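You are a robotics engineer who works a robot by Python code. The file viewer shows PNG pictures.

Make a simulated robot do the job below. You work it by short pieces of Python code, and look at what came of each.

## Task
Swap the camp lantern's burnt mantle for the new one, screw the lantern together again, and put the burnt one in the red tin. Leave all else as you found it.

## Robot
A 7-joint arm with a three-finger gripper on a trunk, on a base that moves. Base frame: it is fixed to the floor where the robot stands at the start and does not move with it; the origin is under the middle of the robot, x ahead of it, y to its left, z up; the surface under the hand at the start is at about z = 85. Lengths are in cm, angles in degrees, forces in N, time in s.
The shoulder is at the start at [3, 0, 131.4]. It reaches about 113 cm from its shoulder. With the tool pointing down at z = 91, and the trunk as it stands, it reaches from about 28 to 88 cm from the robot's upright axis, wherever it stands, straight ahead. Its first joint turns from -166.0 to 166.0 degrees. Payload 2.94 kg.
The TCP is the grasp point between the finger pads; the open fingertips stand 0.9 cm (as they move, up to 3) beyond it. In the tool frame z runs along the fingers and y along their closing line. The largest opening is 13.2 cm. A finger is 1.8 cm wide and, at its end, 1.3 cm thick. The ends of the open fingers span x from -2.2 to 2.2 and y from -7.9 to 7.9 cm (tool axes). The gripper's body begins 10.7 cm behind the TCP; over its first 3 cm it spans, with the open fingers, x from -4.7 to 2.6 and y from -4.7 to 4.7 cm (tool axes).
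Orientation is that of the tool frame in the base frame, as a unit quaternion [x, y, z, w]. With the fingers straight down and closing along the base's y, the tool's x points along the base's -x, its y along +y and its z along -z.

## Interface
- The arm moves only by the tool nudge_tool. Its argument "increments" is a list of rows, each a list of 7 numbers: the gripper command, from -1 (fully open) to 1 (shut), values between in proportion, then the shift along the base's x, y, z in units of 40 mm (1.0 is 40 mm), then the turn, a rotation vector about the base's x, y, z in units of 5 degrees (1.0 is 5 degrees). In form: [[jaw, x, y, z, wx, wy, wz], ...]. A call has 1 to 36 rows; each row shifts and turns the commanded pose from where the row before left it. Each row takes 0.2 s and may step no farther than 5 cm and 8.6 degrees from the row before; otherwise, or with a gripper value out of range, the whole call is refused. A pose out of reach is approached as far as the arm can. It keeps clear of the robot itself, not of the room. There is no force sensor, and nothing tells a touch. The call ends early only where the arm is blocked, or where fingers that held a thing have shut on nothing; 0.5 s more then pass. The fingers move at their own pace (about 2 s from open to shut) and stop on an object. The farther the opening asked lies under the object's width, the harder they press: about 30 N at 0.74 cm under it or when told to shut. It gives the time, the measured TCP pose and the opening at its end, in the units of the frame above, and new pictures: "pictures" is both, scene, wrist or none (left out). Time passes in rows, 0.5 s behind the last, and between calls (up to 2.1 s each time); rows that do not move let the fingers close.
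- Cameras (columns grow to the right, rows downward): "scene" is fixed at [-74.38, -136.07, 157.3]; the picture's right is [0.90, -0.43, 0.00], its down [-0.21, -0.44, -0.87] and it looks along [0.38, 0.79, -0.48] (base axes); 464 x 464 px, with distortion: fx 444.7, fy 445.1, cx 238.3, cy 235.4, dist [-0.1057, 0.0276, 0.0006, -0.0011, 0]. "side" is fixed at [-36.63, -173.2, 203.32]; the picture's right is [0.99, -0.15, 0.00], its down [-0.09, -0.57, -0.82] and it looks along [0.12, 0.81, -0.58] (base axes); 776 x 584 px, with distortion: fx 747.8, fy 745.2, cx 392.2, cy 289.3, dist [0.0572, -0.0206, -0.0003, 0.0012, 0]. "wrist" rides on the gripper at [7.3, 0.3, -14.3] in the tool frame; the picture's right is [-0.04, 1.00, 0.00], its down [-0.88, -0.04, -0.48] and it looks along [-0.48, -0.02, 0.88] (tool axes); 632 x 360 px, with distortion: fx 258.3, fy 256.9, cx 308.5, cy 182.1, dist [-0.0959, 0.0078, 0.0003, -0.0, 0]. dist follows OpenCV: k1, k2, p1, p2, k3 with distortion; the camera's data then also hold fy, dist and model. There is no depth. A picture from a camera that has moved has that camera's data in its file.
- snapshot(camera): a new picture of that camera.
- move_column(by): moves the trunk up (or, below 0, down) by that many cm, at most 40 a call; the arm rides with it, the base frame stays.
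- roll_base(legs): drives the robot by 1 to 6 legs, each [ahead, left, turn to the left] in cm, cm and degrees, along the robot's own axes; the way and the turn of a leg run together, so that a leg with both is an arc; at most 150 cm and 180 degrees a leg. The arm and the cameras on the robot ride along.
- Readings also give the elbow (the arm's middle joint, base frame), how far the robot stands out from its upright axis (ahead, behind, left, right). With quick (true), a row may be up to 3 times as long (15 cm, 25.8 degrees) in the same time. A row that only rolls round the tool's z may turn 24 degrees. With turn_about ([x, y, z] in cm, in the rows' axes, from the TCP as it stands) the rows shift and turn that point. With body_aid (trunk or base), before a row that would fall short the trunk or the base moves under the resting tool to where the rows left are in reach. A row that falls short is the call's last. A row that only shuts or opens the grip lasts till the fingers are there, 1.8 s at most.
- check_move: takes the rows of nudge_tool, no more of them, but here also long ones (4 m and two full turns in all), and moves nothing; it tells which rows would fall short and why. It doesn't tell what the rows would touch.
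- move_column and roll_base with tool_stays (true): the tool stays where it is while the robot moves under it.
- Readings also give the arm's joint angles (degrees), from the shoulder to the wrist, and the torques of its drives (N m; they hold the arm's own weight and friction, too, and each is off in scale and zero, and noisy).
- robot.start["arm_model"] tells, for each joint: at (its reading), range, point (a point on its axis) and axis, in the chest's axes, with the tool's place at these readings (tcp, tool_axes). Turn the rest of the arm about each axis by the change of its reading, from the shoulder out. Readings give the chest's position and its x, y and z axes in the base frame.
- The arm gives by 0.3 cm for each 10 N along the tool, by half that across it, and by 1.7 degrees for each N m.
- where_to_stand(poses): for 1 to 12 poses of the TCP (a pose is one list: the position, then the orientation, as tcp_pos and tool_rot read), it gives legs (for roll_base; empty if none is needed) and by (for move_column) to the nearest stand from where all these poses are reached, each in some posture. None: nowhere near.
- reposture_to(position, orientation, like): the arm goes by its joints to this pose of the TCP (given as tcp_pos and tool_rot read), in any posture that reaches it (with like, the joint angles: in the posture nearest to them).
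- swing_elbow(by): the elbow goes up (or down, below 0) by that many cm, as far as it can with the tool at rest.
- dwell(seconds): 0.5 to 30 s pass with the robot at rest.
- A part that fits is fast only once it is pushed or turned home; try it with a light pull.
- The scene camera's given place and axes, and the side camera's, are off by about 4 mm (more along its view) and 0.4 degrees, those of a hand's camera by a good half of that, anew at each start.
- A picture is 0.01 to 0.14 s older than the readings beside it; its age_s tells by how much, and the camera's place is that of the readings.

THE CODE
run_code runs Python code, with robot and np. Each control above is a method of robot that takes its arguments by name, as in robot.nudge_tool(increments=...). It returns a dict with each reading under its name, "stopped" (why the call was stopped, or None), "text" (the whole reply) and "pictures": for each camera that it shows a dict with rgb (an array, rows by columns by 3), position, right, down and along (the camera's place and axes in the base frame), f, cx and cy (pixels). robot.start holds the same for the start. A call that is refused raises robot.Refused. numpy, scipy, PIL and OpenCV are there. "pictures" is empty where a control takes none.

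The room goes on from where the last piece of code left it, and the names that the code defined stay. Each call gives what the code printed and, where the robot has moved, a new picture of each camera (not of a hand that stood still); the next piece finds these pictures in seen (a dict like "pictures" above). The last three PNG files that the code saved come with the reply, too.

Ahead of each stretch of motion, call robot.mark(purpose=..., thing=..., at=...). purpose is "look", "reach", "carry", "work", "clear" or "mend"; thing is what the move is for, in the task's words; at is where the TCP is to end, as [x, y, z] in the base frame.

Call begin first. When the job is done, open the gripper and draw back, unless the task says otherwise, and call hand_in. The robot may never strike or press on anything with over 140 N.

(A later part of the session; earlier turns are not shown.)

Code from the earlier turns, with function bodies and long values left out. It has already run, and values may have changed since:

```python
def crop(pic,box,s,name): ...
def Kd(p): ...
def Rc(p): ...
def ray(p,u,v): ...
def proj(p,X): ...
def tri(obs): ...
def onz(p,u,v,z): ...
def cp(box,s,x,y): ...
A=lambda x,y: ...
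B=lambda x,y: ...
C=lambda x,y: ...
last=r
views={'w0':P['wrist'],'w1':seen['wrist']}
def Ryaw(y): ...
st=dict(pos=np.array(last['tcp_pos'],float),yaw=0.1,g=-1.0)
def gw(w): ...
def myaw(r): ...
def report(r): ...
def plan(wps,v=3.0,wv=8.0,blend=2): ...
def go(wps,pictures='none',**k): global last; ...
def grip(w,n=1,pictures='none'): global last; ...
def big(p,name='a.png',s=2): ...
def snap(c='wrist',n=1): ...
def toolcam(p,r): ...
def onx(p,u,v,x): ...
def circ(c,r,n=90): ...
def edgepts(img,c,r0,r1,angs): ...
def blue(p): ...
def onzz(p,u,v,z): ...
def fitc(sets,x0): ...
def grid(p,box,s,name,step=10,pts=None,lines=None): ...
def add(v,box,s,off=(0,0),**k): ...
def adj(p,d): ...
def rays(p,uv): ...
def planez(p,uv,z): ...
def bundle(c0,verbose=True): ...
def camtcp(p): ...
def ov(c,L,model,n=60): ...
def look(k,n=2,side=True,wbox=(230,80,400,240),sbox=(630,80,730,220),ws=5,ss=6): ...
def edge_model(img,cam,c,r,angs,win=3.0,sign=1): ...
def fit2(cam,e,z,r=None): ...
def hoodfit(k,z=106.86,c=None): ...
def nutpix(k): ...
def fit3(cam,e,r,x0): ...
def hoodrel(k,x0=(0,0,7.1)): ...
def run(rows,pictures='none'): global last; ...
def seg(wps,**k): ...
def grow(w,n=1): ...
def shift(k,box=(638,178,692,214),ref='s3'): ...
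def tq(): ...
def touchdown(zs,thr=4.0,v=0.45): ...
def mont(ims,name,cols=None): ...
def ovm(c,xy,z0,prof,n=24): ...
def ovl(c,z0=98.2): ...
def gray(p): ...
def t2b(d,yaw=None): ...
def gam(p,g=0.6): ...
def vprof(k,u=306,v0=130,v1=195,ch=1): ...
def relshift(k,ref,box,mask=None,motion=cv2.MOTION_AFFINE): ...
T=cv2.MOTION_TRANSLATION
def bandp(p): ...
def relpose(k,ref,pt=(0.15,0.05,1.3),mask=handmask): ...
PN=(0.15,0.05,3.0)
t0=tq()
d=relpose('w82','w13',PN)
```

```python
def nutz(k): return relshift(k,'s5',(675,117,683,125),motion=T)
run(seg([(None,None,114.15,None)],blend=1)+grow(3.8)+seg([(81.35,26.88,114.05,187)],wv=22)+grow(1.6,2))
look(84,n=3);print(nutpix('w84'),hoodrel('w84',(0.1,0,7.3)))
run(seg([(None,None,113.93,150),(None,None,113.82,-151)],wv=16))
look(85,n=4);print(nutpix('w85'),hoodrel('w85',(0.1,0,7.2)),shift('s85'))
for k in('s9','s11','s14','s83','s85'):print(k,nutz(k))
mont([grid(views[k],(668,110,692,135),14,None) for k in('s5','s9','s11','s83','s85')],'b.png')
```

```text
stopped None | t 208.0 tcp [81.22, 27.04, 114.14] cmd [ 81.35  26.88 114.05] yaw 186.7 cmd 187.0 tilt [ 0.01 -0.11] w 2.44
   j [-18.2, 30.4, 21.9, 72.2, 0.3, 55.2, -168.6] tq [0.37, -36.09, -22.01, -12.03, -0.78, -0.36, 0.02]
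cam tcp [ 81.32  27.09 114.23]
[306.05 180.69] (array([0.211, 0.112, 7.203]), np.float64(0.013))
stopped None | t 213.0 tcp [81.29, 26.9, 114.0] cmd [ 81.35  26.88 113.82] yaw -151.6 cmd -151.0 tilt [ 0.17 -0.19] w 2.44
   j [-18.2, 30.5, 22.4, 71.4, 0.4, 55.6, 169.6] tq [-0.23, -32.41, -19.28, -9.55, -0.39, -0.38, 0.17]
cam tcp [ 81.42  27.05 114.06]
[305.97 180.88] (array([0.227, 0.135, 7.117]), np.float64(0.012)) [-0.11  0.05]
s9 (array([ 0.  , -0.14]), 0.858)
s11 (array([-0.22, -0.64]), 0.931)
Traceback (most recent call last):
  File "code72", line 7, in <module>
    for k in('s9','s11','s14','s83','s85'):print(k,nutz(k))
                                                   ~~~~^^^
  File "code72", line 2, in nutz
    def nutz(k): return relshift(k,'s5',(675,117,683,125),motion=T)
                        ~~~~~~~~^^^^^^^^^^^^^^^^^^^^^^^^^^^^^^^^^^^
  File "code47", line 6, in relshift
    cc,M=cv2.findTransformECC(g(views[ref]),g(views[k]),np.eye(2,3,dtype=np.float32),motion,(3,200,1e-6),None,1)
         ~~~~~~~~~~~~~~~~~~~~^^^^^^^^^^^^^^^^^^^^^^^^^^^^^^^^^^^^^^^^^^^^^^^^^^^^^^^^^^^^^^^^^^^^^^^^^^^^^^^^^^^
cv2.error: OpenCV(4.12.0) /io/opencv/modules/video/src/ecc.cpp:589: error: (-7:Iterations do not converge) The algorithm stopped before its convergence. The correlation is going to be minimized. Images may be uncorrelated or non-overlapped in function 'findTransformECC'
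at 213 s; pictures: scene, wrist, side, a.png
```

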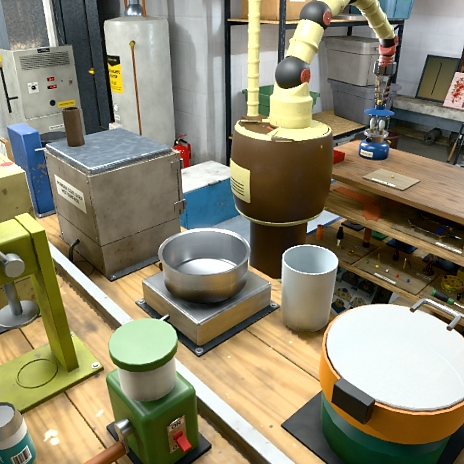

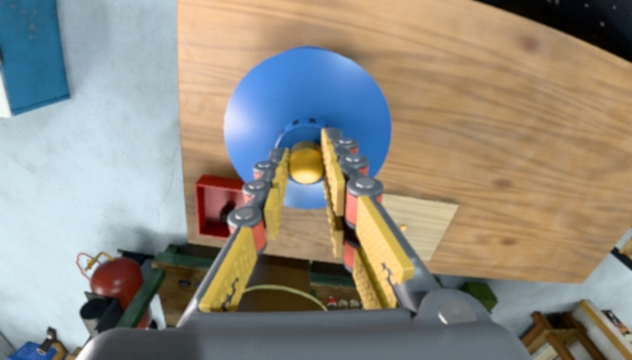

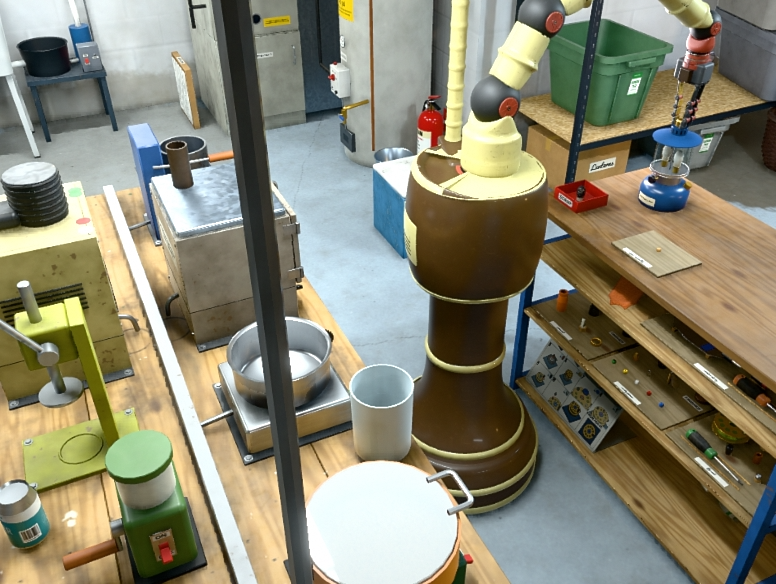

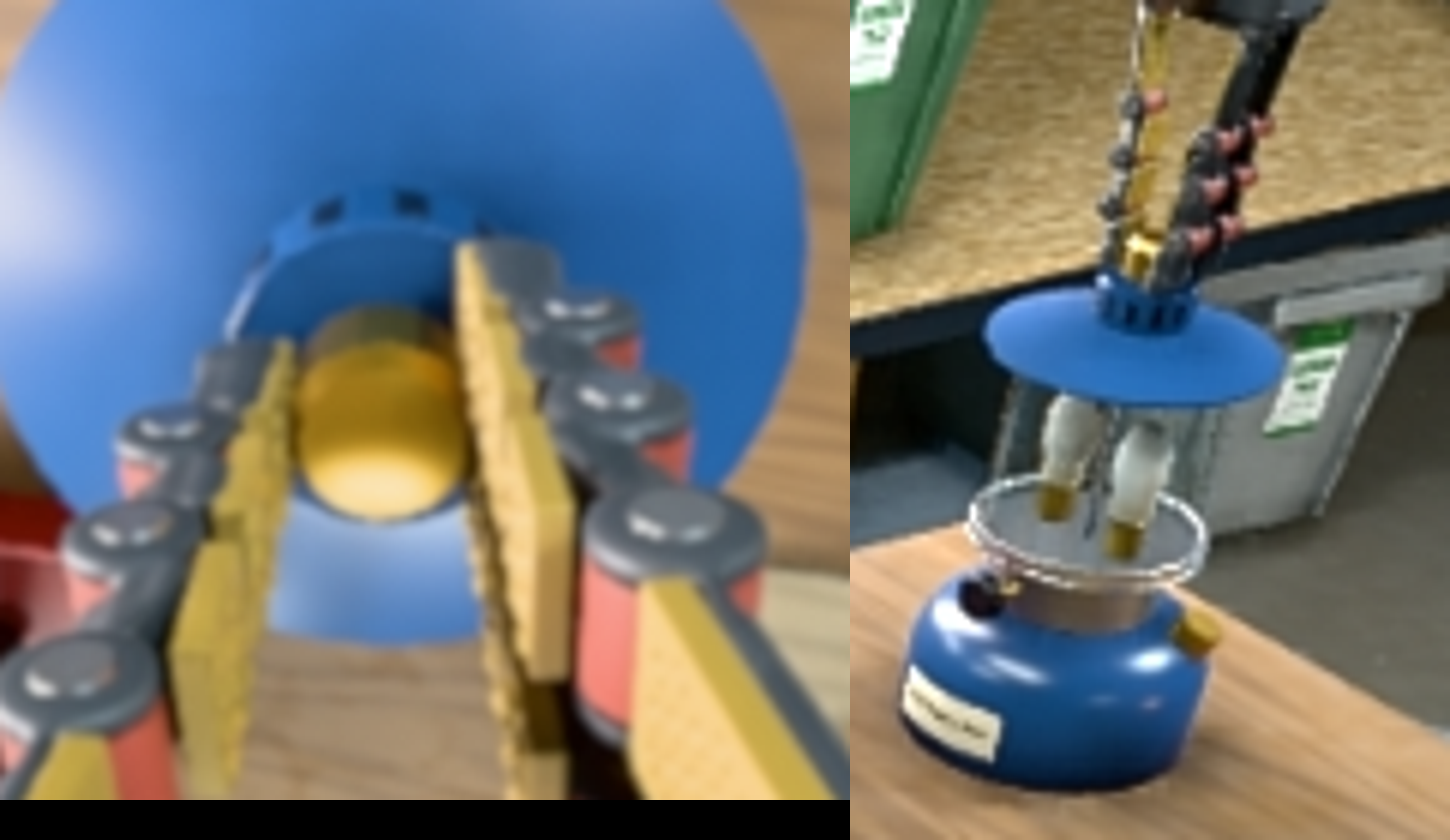

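```python
cnt=[100]
def lantern_turn():
    k='s%d'%cnt[0];cnt[0]+=1;views[k]=snap('side',1)
    try: return shift(k,(637,189,660,209),'s85'),shift(k,(680,178,697,193),'s85')
    except Exception as e: return np.array([9,9]),np.array([9,9])
def tighten(yaws,wv=10):
    for y in yaws:
        run(seg([(None,None,None,y)],wv=wv,blend=1));a,b=lantern_turn();t7=last['joint torques'][6]
        print('   yaw',y,'t7',t7,'label',a,'cap',b)
        if abs(t7-0.14)>0.25 or np.linalg.norm(a)>0.4: return True
    return False
run(seg([(None,None,113.95,None)],blend=1)+grow(3.8)+seg([(81.33,26.88,113.97,187)],wv=22)+grow(1.6,2))
look(86,n=3);print(nutpix('w86'),hoodrel('w86',(0.1,0,7.2)))
run(seg([(None,None,113.8,150),(None,None,113.65,-71)],wv=16));print(lantern_turn())
print(tighten([-91,-111,-131,-151]))
look(87,n=4);print(nutpix('w87'),hoodrel('w87',(0.1,0,7.1)))
mont([grid(views[k],(668,110,692,135),13,None) for k in('s5','s9','s11','s83','s85','s87')],'b.png')
```

```text
stopped None | t 219.1 tcp [81.32, 26.96, 114.08] cmd [ 81.33  26.88 113.97] yaw 186.8 cmd 187.0 tilt [ 0.02 -0.34] w 2.49
   j [-18.2, 30.1, 22.9, 71.2, 0.5, 55.4, -168.8] tq [-1.01, -35.36, -21.26, -10.9, -0.14, 0.6, 0.09]
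cam tcp [ 81.42  27.   114.13]
[306.   181.99] (array([0.074, 0.118, 7.109]), np.float64(0.015))
stopped None | t 223.1 tcp [81.23, 26.94, 113.85] cmd [ 81.33  26.88 113.65] yaw -71.3 cmd -71.0 tilt [ 0.44 -0.17] w 2.42
   j [-18.3, 30.4, 23.1, 70.6, 0.3, 56.0, 89.5] tq [-0.03, -31.16, -19.0, -9.71, -0.79, -0.76, 0.18]
(array([0.01, 0.01], dtype=float32), array([0.01, 0.  ], dtype=float32))
stopped None | t 223.8 tcp [81.26, 26.95, 113.84] cmd [ 81.33  26.88 113.65] yaw -91.9 cmd -91.0 tilt [ 0.48 -0.17] w 2.42
   j [-18.3, 30.5, 23.1, 70.5, 0.4, 56.1, 109.9] tq [-0.14, -31.88, -18.89, -10.44, -0.32, -0.66, 0.19]
   yaw -91 t7 0.19 label [ 0. -0.] cap [0.02 0.  ]
stopped None | t 224.6 tcp [81.28, 26.95, 113.83] cmd [ 81.33  26.88 113.65] yaw -111.4 cmd -111.0 tilt [ 0.38 -0.16] w 2.42
   j [-18.2, 30.3, 23.2, 70.6, 0.5, 55.9, 129.5] tq [0.69, -30.97, -18.52, -9.69, -0.7, -0.07, 0.18]
   yaw -111 t7 0.18 label [ 0.   -0.02] cap [0.01 0.01]
stopped None | t 225.3 tcp [81.24, 26.99, 113.87] cmd [ 81.33  26.88 113.65] yaw -131.6 cmd -131.0 tilt [ 0.14 -0.31] w 2.42
   j [-18.2, 29.9, 23.4, 71.0, 0.6, 55.4, 149.6] tq [-0.2, -33.23, -19.61, -9.18, -0.61, 0.39, 0.28]
   yaw -131 t7 0.28 label [-0.03 -0.01] cap [0.02 0.03]
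stopped None | t 226.1 tcp [81.26, 26.97, 113.86] cmd [ 81.33  26.88 113.65] yaw -151.5 cmd -151.0 tilt [ 0.   -0.47] w 2.42
   j [-18.2, 29.8, 23.5, 71.1, 0.6, 55.1, 169.4] tq [-0.76, -32.95, -18.97, -10.03, -0.64, 0.84, -0.01]
   yaw -151 t7 -0.01 label [-0.01 -0.  ] cap [0.03 0.  ]
False
cam tcp [ 81.42  27.16 114.03]
[305.96 182.01] (array([0.08 , 0.14 , 7.006]), np.float64(0.01))
at 226 s; pictures: scene, wrist, side, a.png, b.png
```

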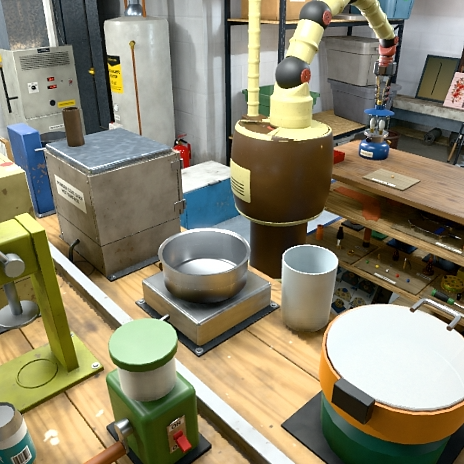

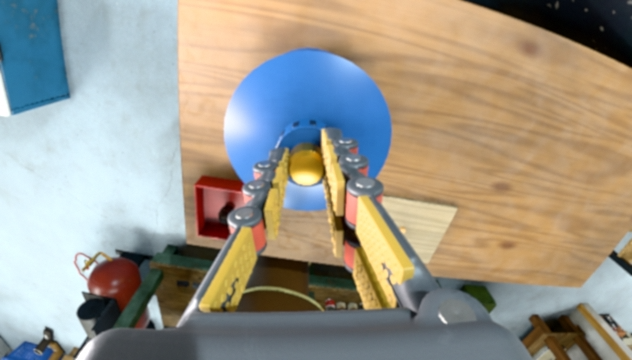

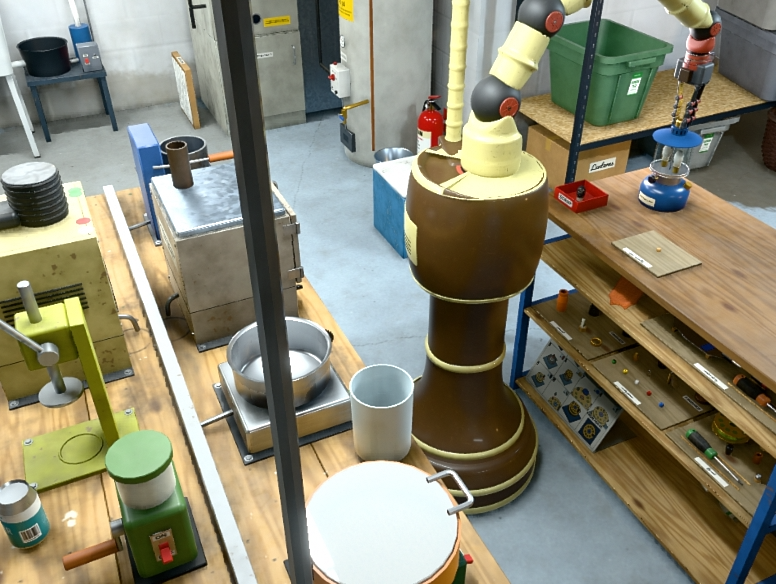

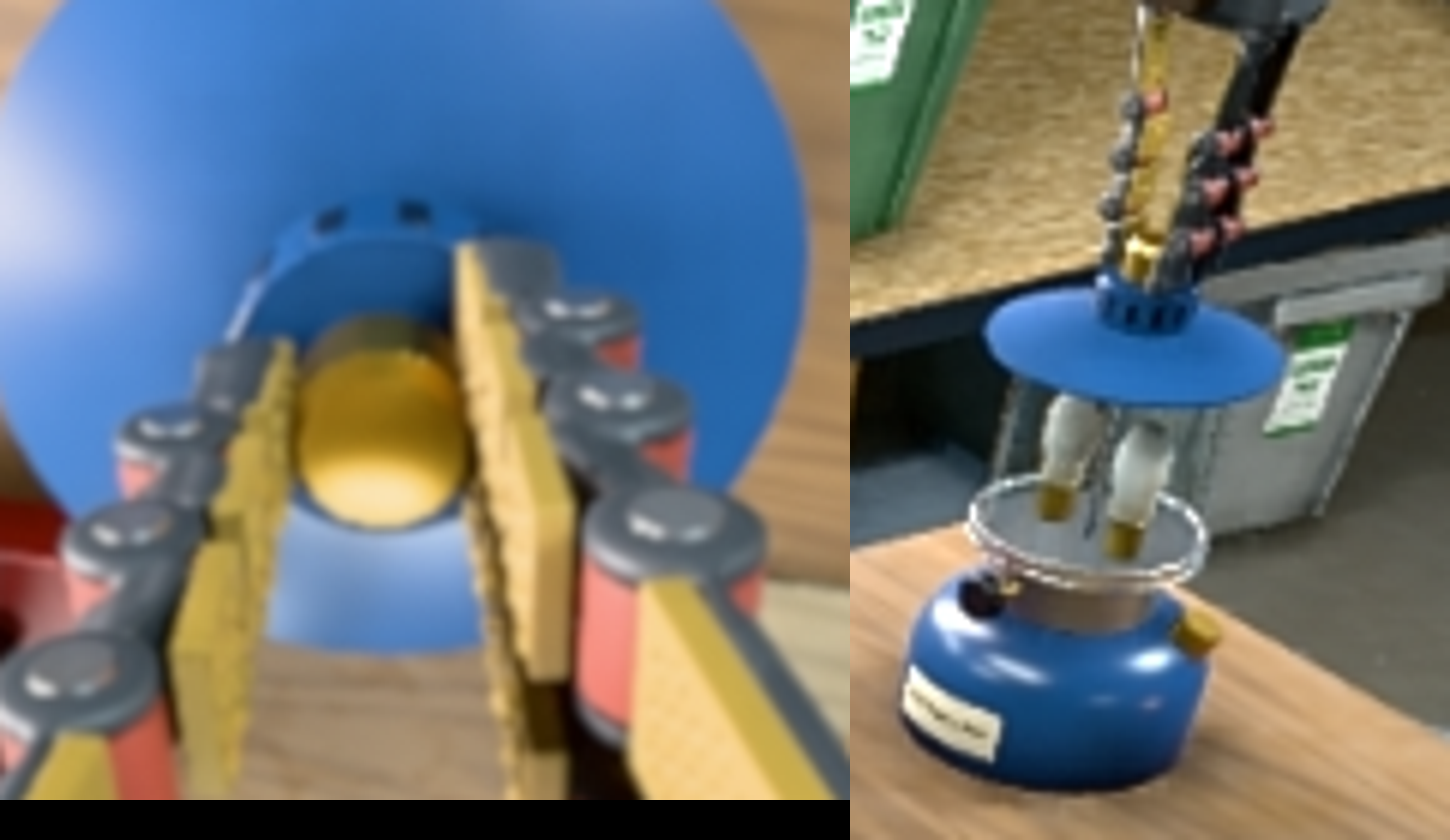

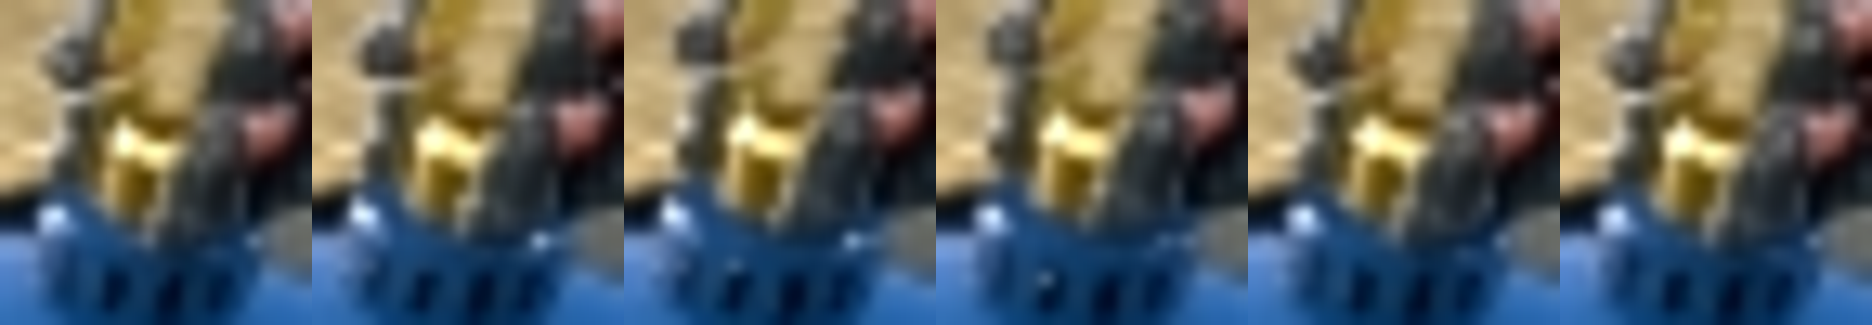

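```python
run(seg([(None,None,113.85,None)],blend=1)+grow(3.8)+seg([(81.33,26.88,113.9,50)],wv=22)+grow(1.6,2))
look(88,n=3);print(nutpix('w88'),hoodrel('w88',(0.1,0,7.1)))
run(seg([(None,None,113.5,30)],wv=10,blend=1));print(lantern_turn())
print(tighten(np.arange(15,-151,-15)))
look(89,n=4);print(nutpix('w89'),hoodrel('w89',(0.1,0,7.1)))
```

```text
stopped None | t 231.0 tcp [81.23, 26.92, 113.98] cmd [ 81.33  26.88 113.9 ] yaw 49.8 cmd 50.0 tilt [0.16 0.2 ] w 2.42
   j [-18.3, 29.9, 23.4, 70.8, -0.1, 55.8, -31.3] tq [-1.29, -36.1, -21.7, -11.0, -0.1, 0.38, 0.17]
cam tcp [ 81.48  27.01 114.06]
[305.98 180.62] (array([0.063, 0.014, 7.141]), np.float64(0.011))
Traceback (most recent call last):
  File "code74", line 4, in <module>
    run(seg([(None,None,113.5,30)],wv=10,blend=1));print(lantern_turn())
    ~~~^^^^^^^^^^^^^^^^^^^^^^^^^^^^^^^^^^^^^^^^^^^
  File "code17", line 4, in run
    last=robot.nudge_tool(increments=rows,pictures=pictures);report(last)
Refused: row 1 steps farther than a row can; nothing moved
at 231 s; pictures: scene, wrist, side, a.png
```

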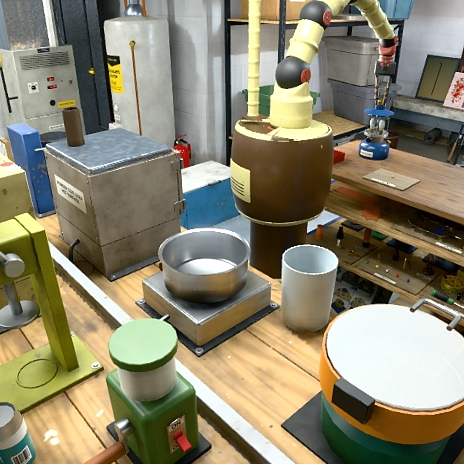

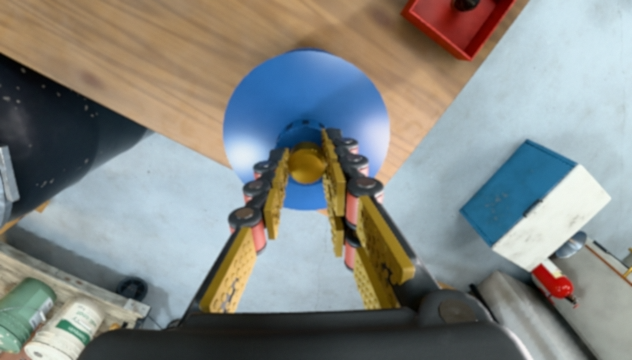

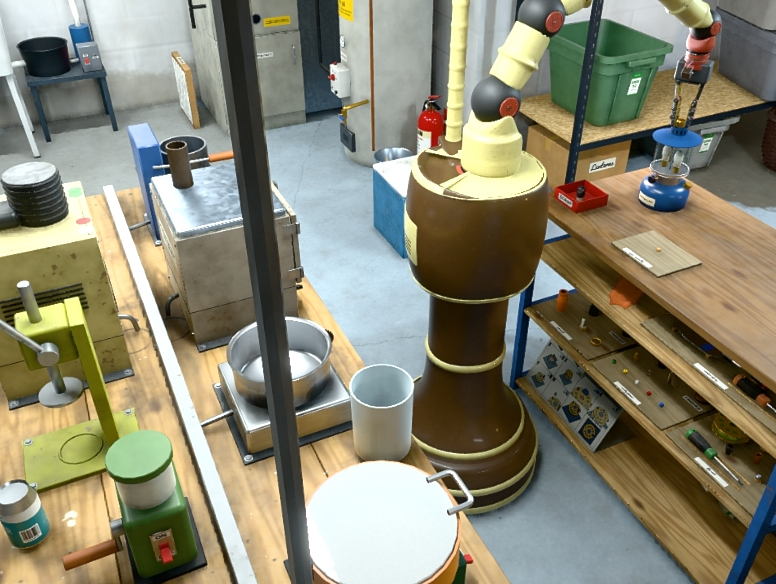

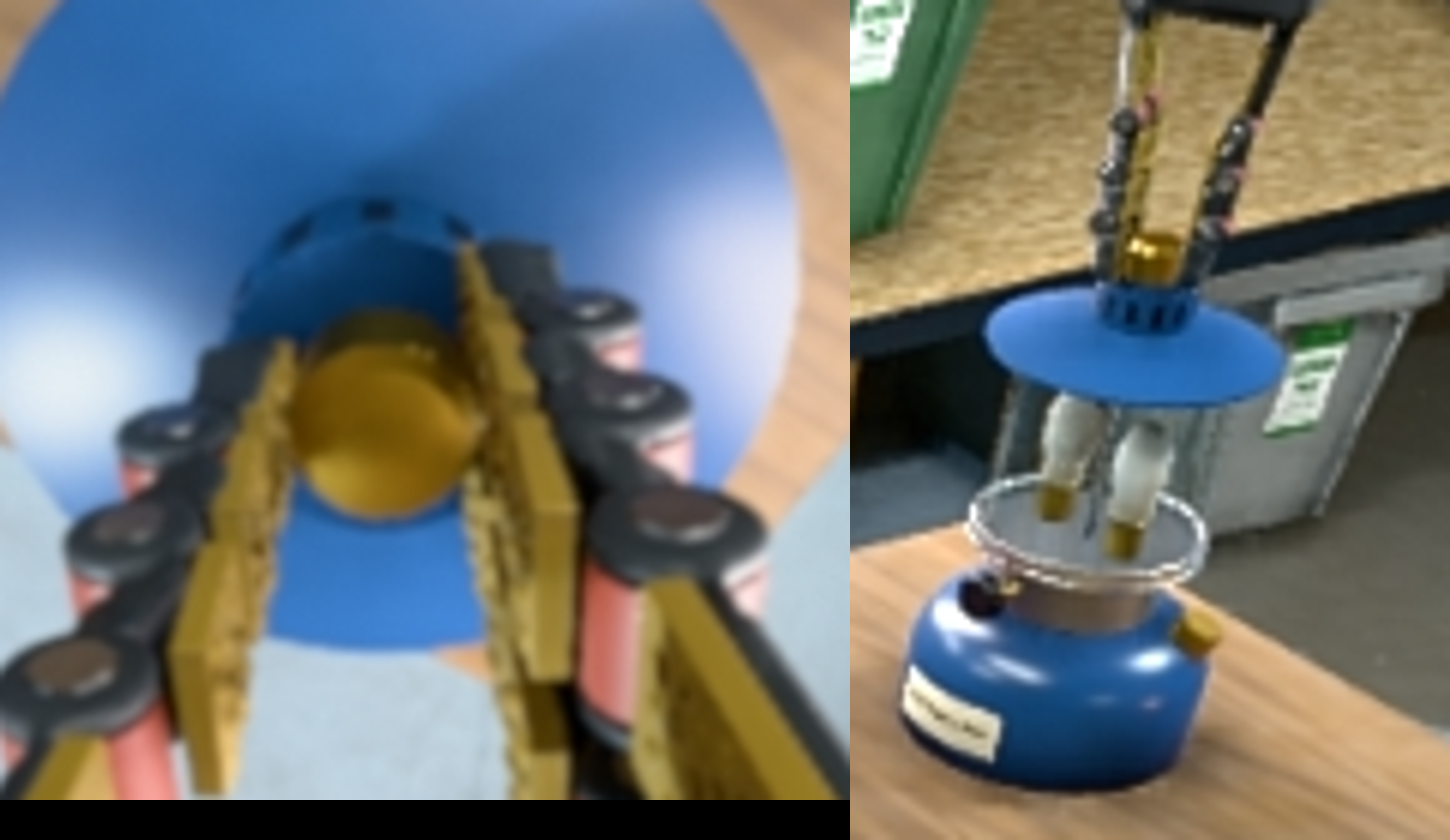

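```python
st['pos'][2]=113.9;st['yaw']=50.0
run(seg([(None,None,113.5,30)],wv=7,blend=1));a,b=lantern_turn();print(a,b)
if np.linalg.norm(a)<0.4 and abs(last['joint torques'][6]-0.14)<0.25:
    print(tighten(np.arange(15,-151,-15),wv=8))
look(89,n=4);print(nutpix('w89'),hoodrel('w89',(0.1,0,7.1)))
```

```text
stopped None | t 232.0 tcp [81.22, 26.91, 113.97] cmd [ 81.33  26.88 113.5 ] yaw 29.4 cmd 30.0 tilt [0.3 0.2] w 2.42
   j [-18.3, 30.2, 23.4, 70.5, 0.0, 55.9, -11.0] tq [-1.14, -29.97, -18.82, -8.82, 0.02, 0.09, 0.15]
[ 0.   -0.03] [-0.  0.]
stopped None | t 232.7 tcp [81.21, 26.91, 113.96] cmd [ 81.33  26.88 113.5 ] yaw 14.7 cmd 15.0 tilt [0.21 0.14] w 2.42
   j [-18.3, 30.4, 23.3, 70.3, 0.0, 56.0, 3.8] tq [-2.39, -28.45, -17.81, -9.11, 0.22, -0.72, 0.13]
   yaw 15 t7 0.13 label [-0.  0.] cap [0.02 0.01]
stopped None | t 233.4 tcp [81.2, 26.92, 113.96] cmd [ 81.33  26.88 113.5 ] yaw -0.3 cmd 0.0 tilt [0.34 0.23] w 2.42
   j [-18.4, 30.6, 23.3, 70.1, -0.1, 56.2, 18.9] tq [-0.99, -28.7, -18.4, -9.41, 0.18, -1.28, 0.11]
   yaw 0 t7 0.11 label [-0. -0.] cap [ 0.01 -0.  ]
stopped None | t 234.1 tcp [81.2, 26.92, 113.95] cmd [ 81.33  26.88 113.5 ] yaw -15.4 cmd -15.0 tilt [0.47 0.05] w 2.42
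   j [-18.2, 30.6, 23.3, 70.1, 0.1, 56.3, 33.6] tq [-0.12, -30.44, -18.18, -10.08, -0.2, -1.06, 0.19]
   yaw -15 t7 0.19 label [-0.01 -0.01] cap [0.03 0.  ]
stopped None | t 234.8 tcp [81.18, 26.93, 113.94] cmd [ 81.33  26.88 113.5 ] yaw -29.9 cmd -30.0 tilt [0.28 0.16] w 2.42
   j [-18.3, 30.4, 23.4, 70.3, 0.0, 56.0, 48.3] tq [0.64, -29.22, -18.07, -8.85, -0.31, -1.18, 0.3]
   yaw -30 t7 0.3 label [0.01 0.  ] cap [-0.    0.01]
stopped None | t 235.5 tcp [81.26, 26.76, 114.05] cmd [ 81.33  26.88 113.5 ] yaw -44.8 cmd -45.0 tilt [0.3  0.12] w 2.46
   j [-18.3, 30.2, 23.5, 70.5, 0.1, 55.8, 63.2] tq [-0.06, -30.7, -18.55, -9.71, 0.06, -0.69, 0.33]
   yaw -45 t7 0.33 label [ 0.   -0.01] cap [-0. -0.]
stopped None | t 236.2 tcp [81.23, 26.98, 113.89] cmd [ 81.33  26.88 113.5 ] yaw -60.0 cmd -60.0 tilt [ 0.51 -0.03] w 2.44
   j [-18.3, 30.4, 23.4, 70.3, 0.2, 56.0, 78.2] tq [0.09, -31.6, -20.37, -11.32, 0.09, -0.78, 0.43]
   yaw -60 t7 0.43 label [ 0.02 -0.01] cap [ 0.02 -0.  ]
True
cam tcp [ 81.37  26.97 113.91]
[306.   181.54] (array([0.065, 0.131, 6.932]), np.float64(0.009))
at 236 s; pictures: scene, wrist, side, a.png
```

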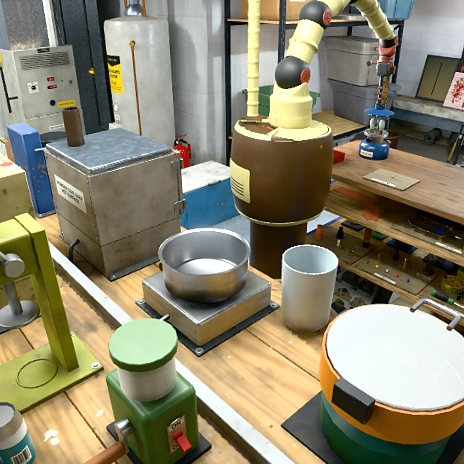

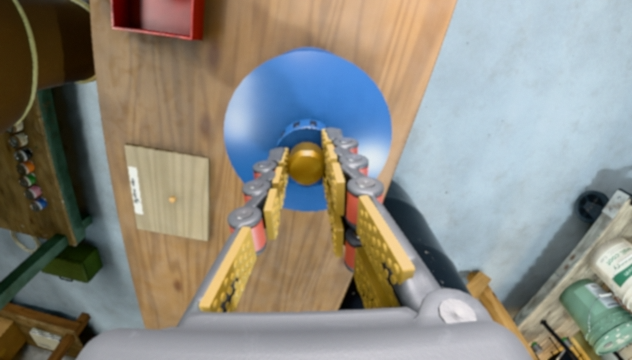

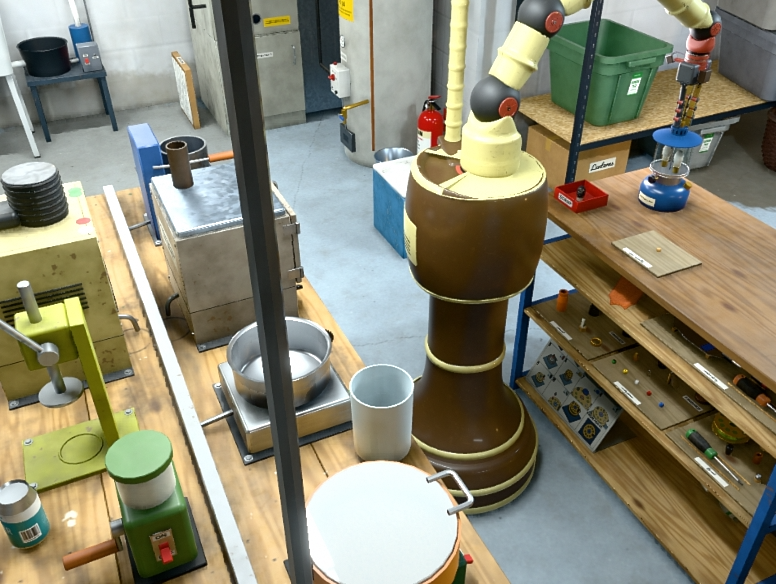

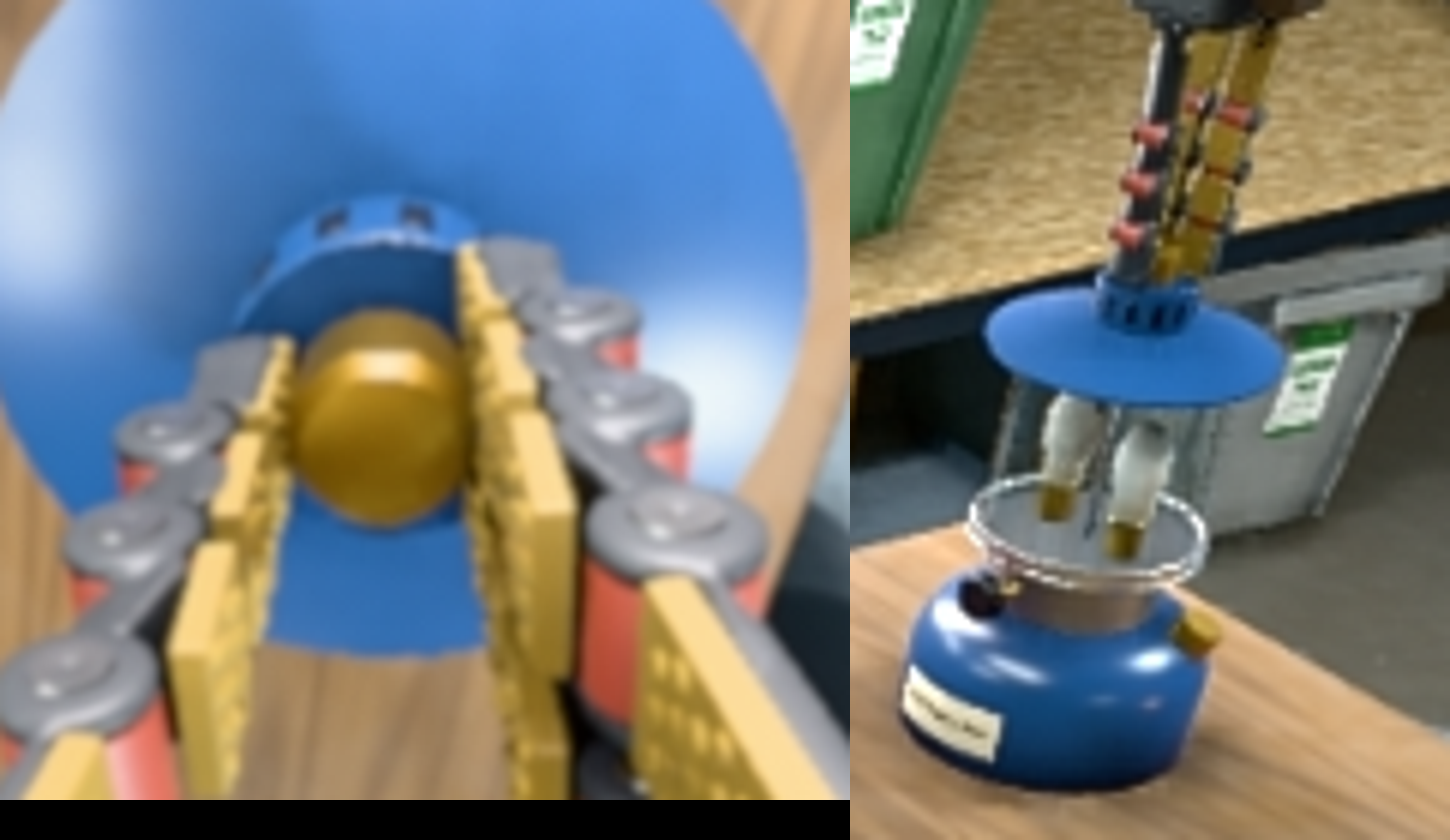

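```python
run(seg([(None,None,113.6,-80)],wv=6,blend=1));print(lantern_turn())
look(90,n=4);print(nutpix('w90'),hoodrel('w90',(0.1,0,7.0)))
```

```text
stopped None | t 237.4 tcp [81.33, 27.04, 113.9] cmd [ 81.33  26.88 113.6 ] yaw -79.9 cmd -80.0 tilt [ 0.03 -0.32] w 2.49
   j [-18.2, 30.0, 23.7, 70.7, 0.4, 55.3, 97.9] tq [1.77, -33.87, -19.75, -10.17, -0.45, -0.23, 0.62]
(array([ 0.03, -0.01], dtype=float32), array([-0.01,  0.01], dtype=float32))
cam tcp [ 81.3   27.22 113.92]
[305.9  182.36] (array([-0.021,  0.06 ,  6.911]), np.float64(0.01))
at 237 s; pictures: scene, wrist, side, a.png
```

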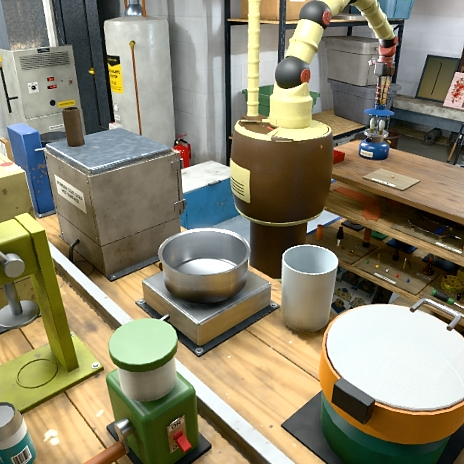

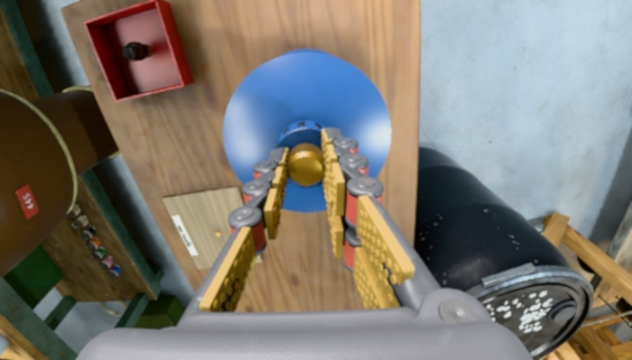

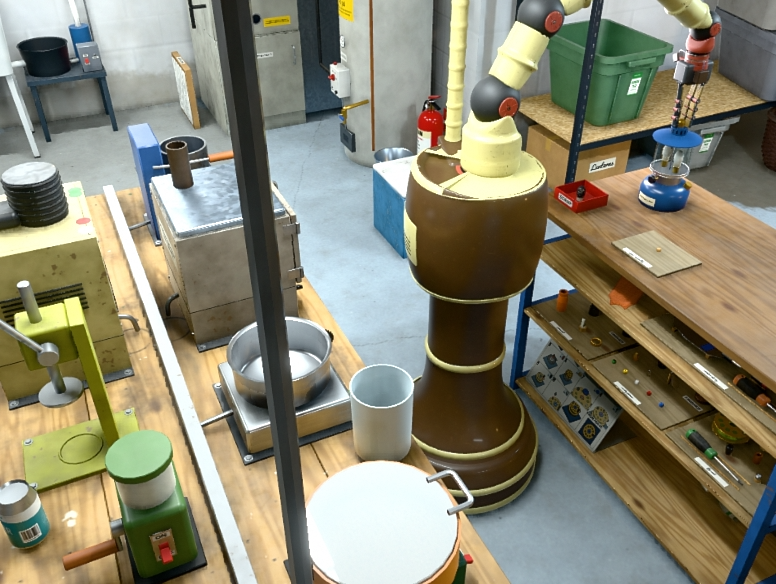

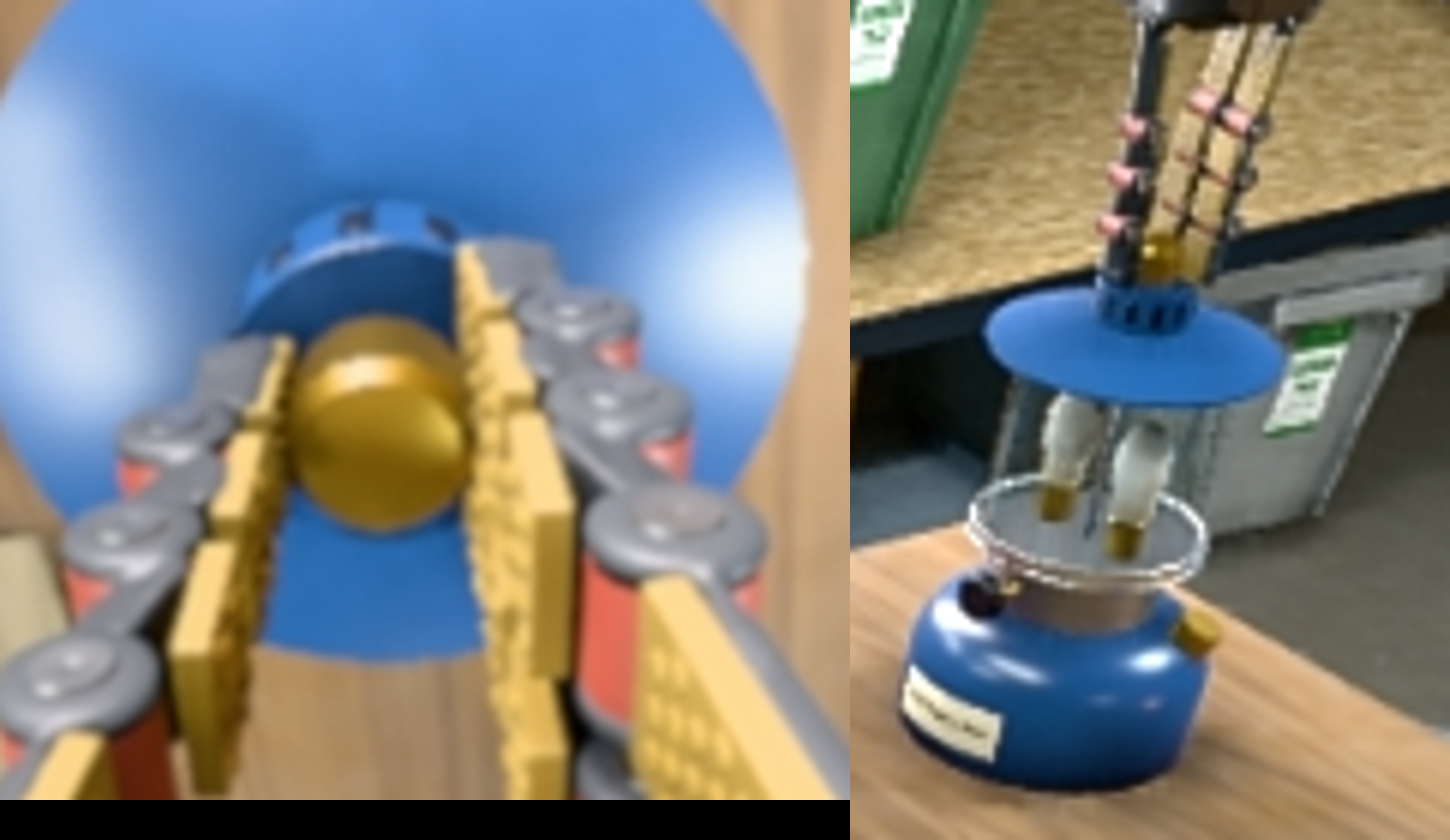

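```python
robot.mark(purpose="clear",thing="the camp lantern",at=[68,18,126])
run(seg([(None,None,113.8,None)],blend=1)+grow(5.5)+seg([(None,None,121,None,9),(68,18,126,None,13.2)],v=2.6))
look(91,n=5)
mont([grid(views[k],(630,110,715,220),10,None) for k in('s3','s91')],'a.png')
mont([grid(views[k],(540,110,776,290),4,None) for k in('side','s91')],'b.png')
print('nut',relshift('s91','s3',(671,115,691,131),motion=T),'hood',relshift('s91','s3',(650,135,706,152),motion=T),'tank',shift('s91'),'tin',relshift('s91','side',(550,195,612,216),motion=T),'card',relshift('s91','side',(608,252,706,280),motion=T))
```

```text
stopped None | t 241.0 tcp [68.18, 18.23, 126.03] cmd [ 68.  18. 126.] yaw -80.4 cmd -80.0 tilt [ 0. -0.] w 13.22
   j [-13.9, 3.4, 25.7, 92.9, 0.2, 57.8, 94.2] tq [-1.48, -24.02, -19.47, -12.01, -0.09, 0.03, 0.09]
cam tcp [ 68.17  18.31 126.16]
nut (array([-0.18,  0.08]), 0.986) hood (array([-0.04, -0.06]), 0.983) tank [-0.1   0.06] tin (array([-0.  ,  0.06]), 0.958) card (array([-0.02, -0.  ]), 0.993)
at 241 s; pictures: scene, wrist, side, a.png, b.png
```

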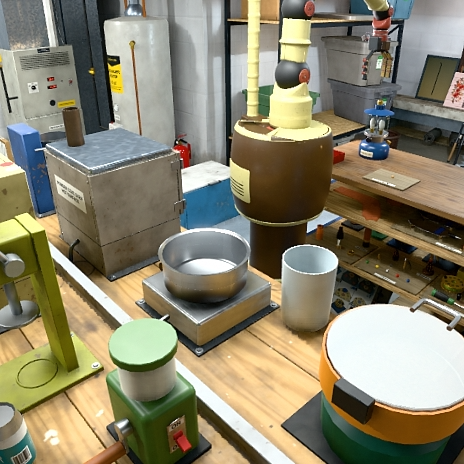

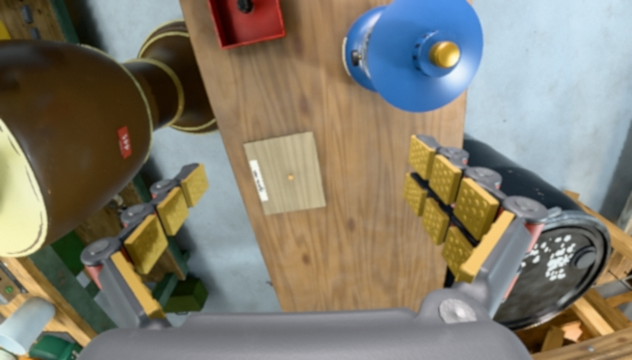

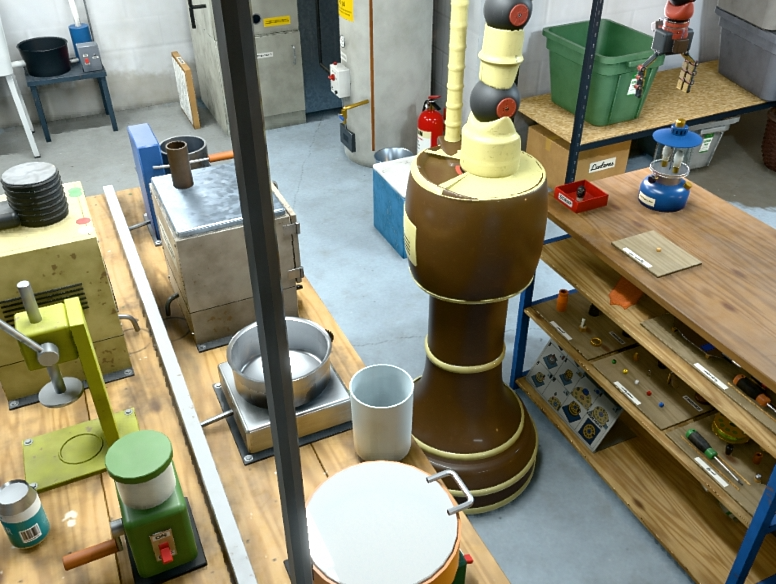

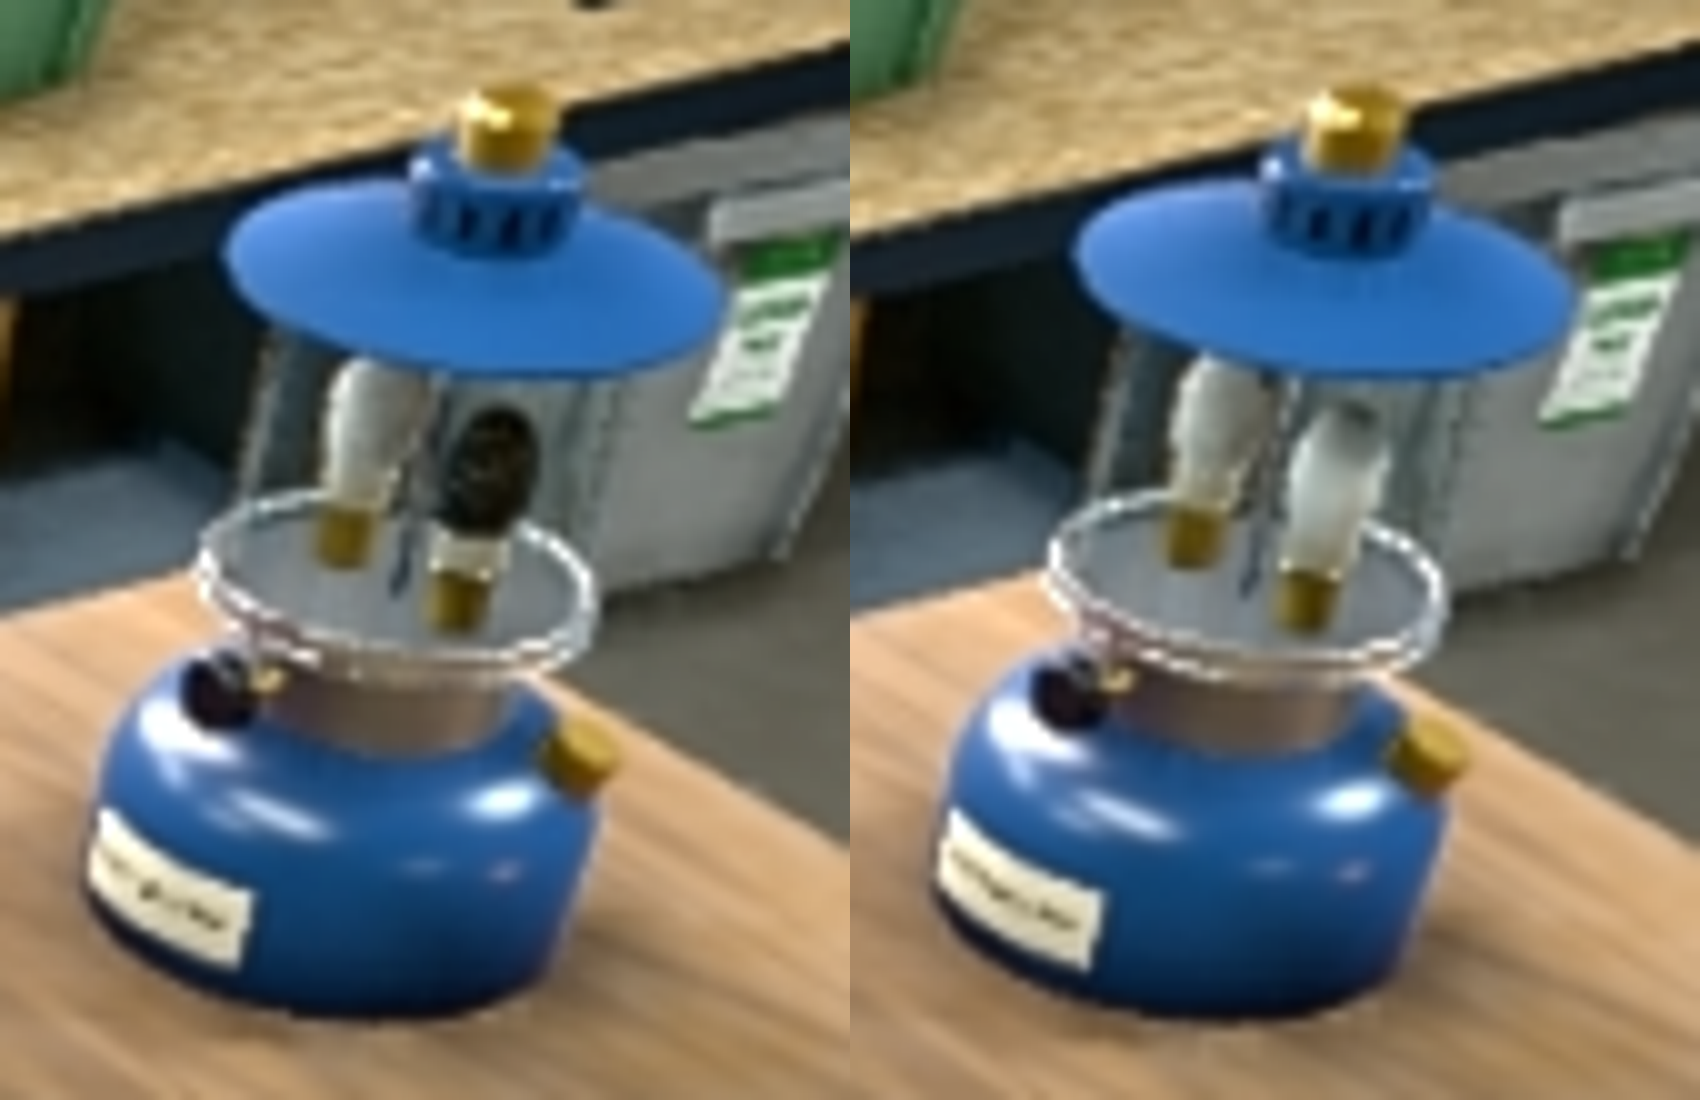

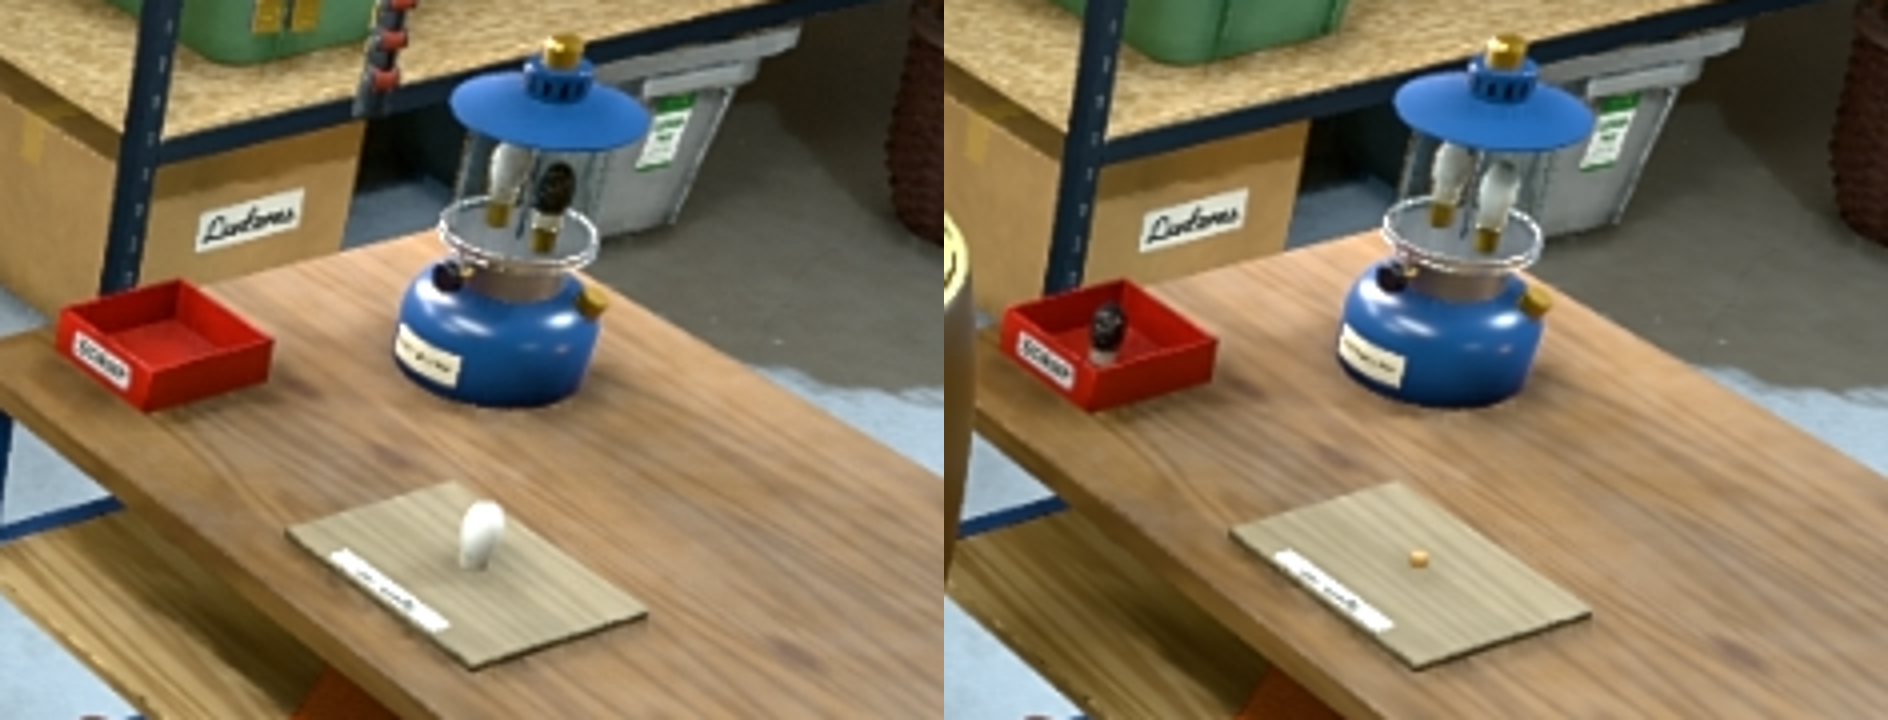

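Request:
hand_in()

```text
Handed in.
```

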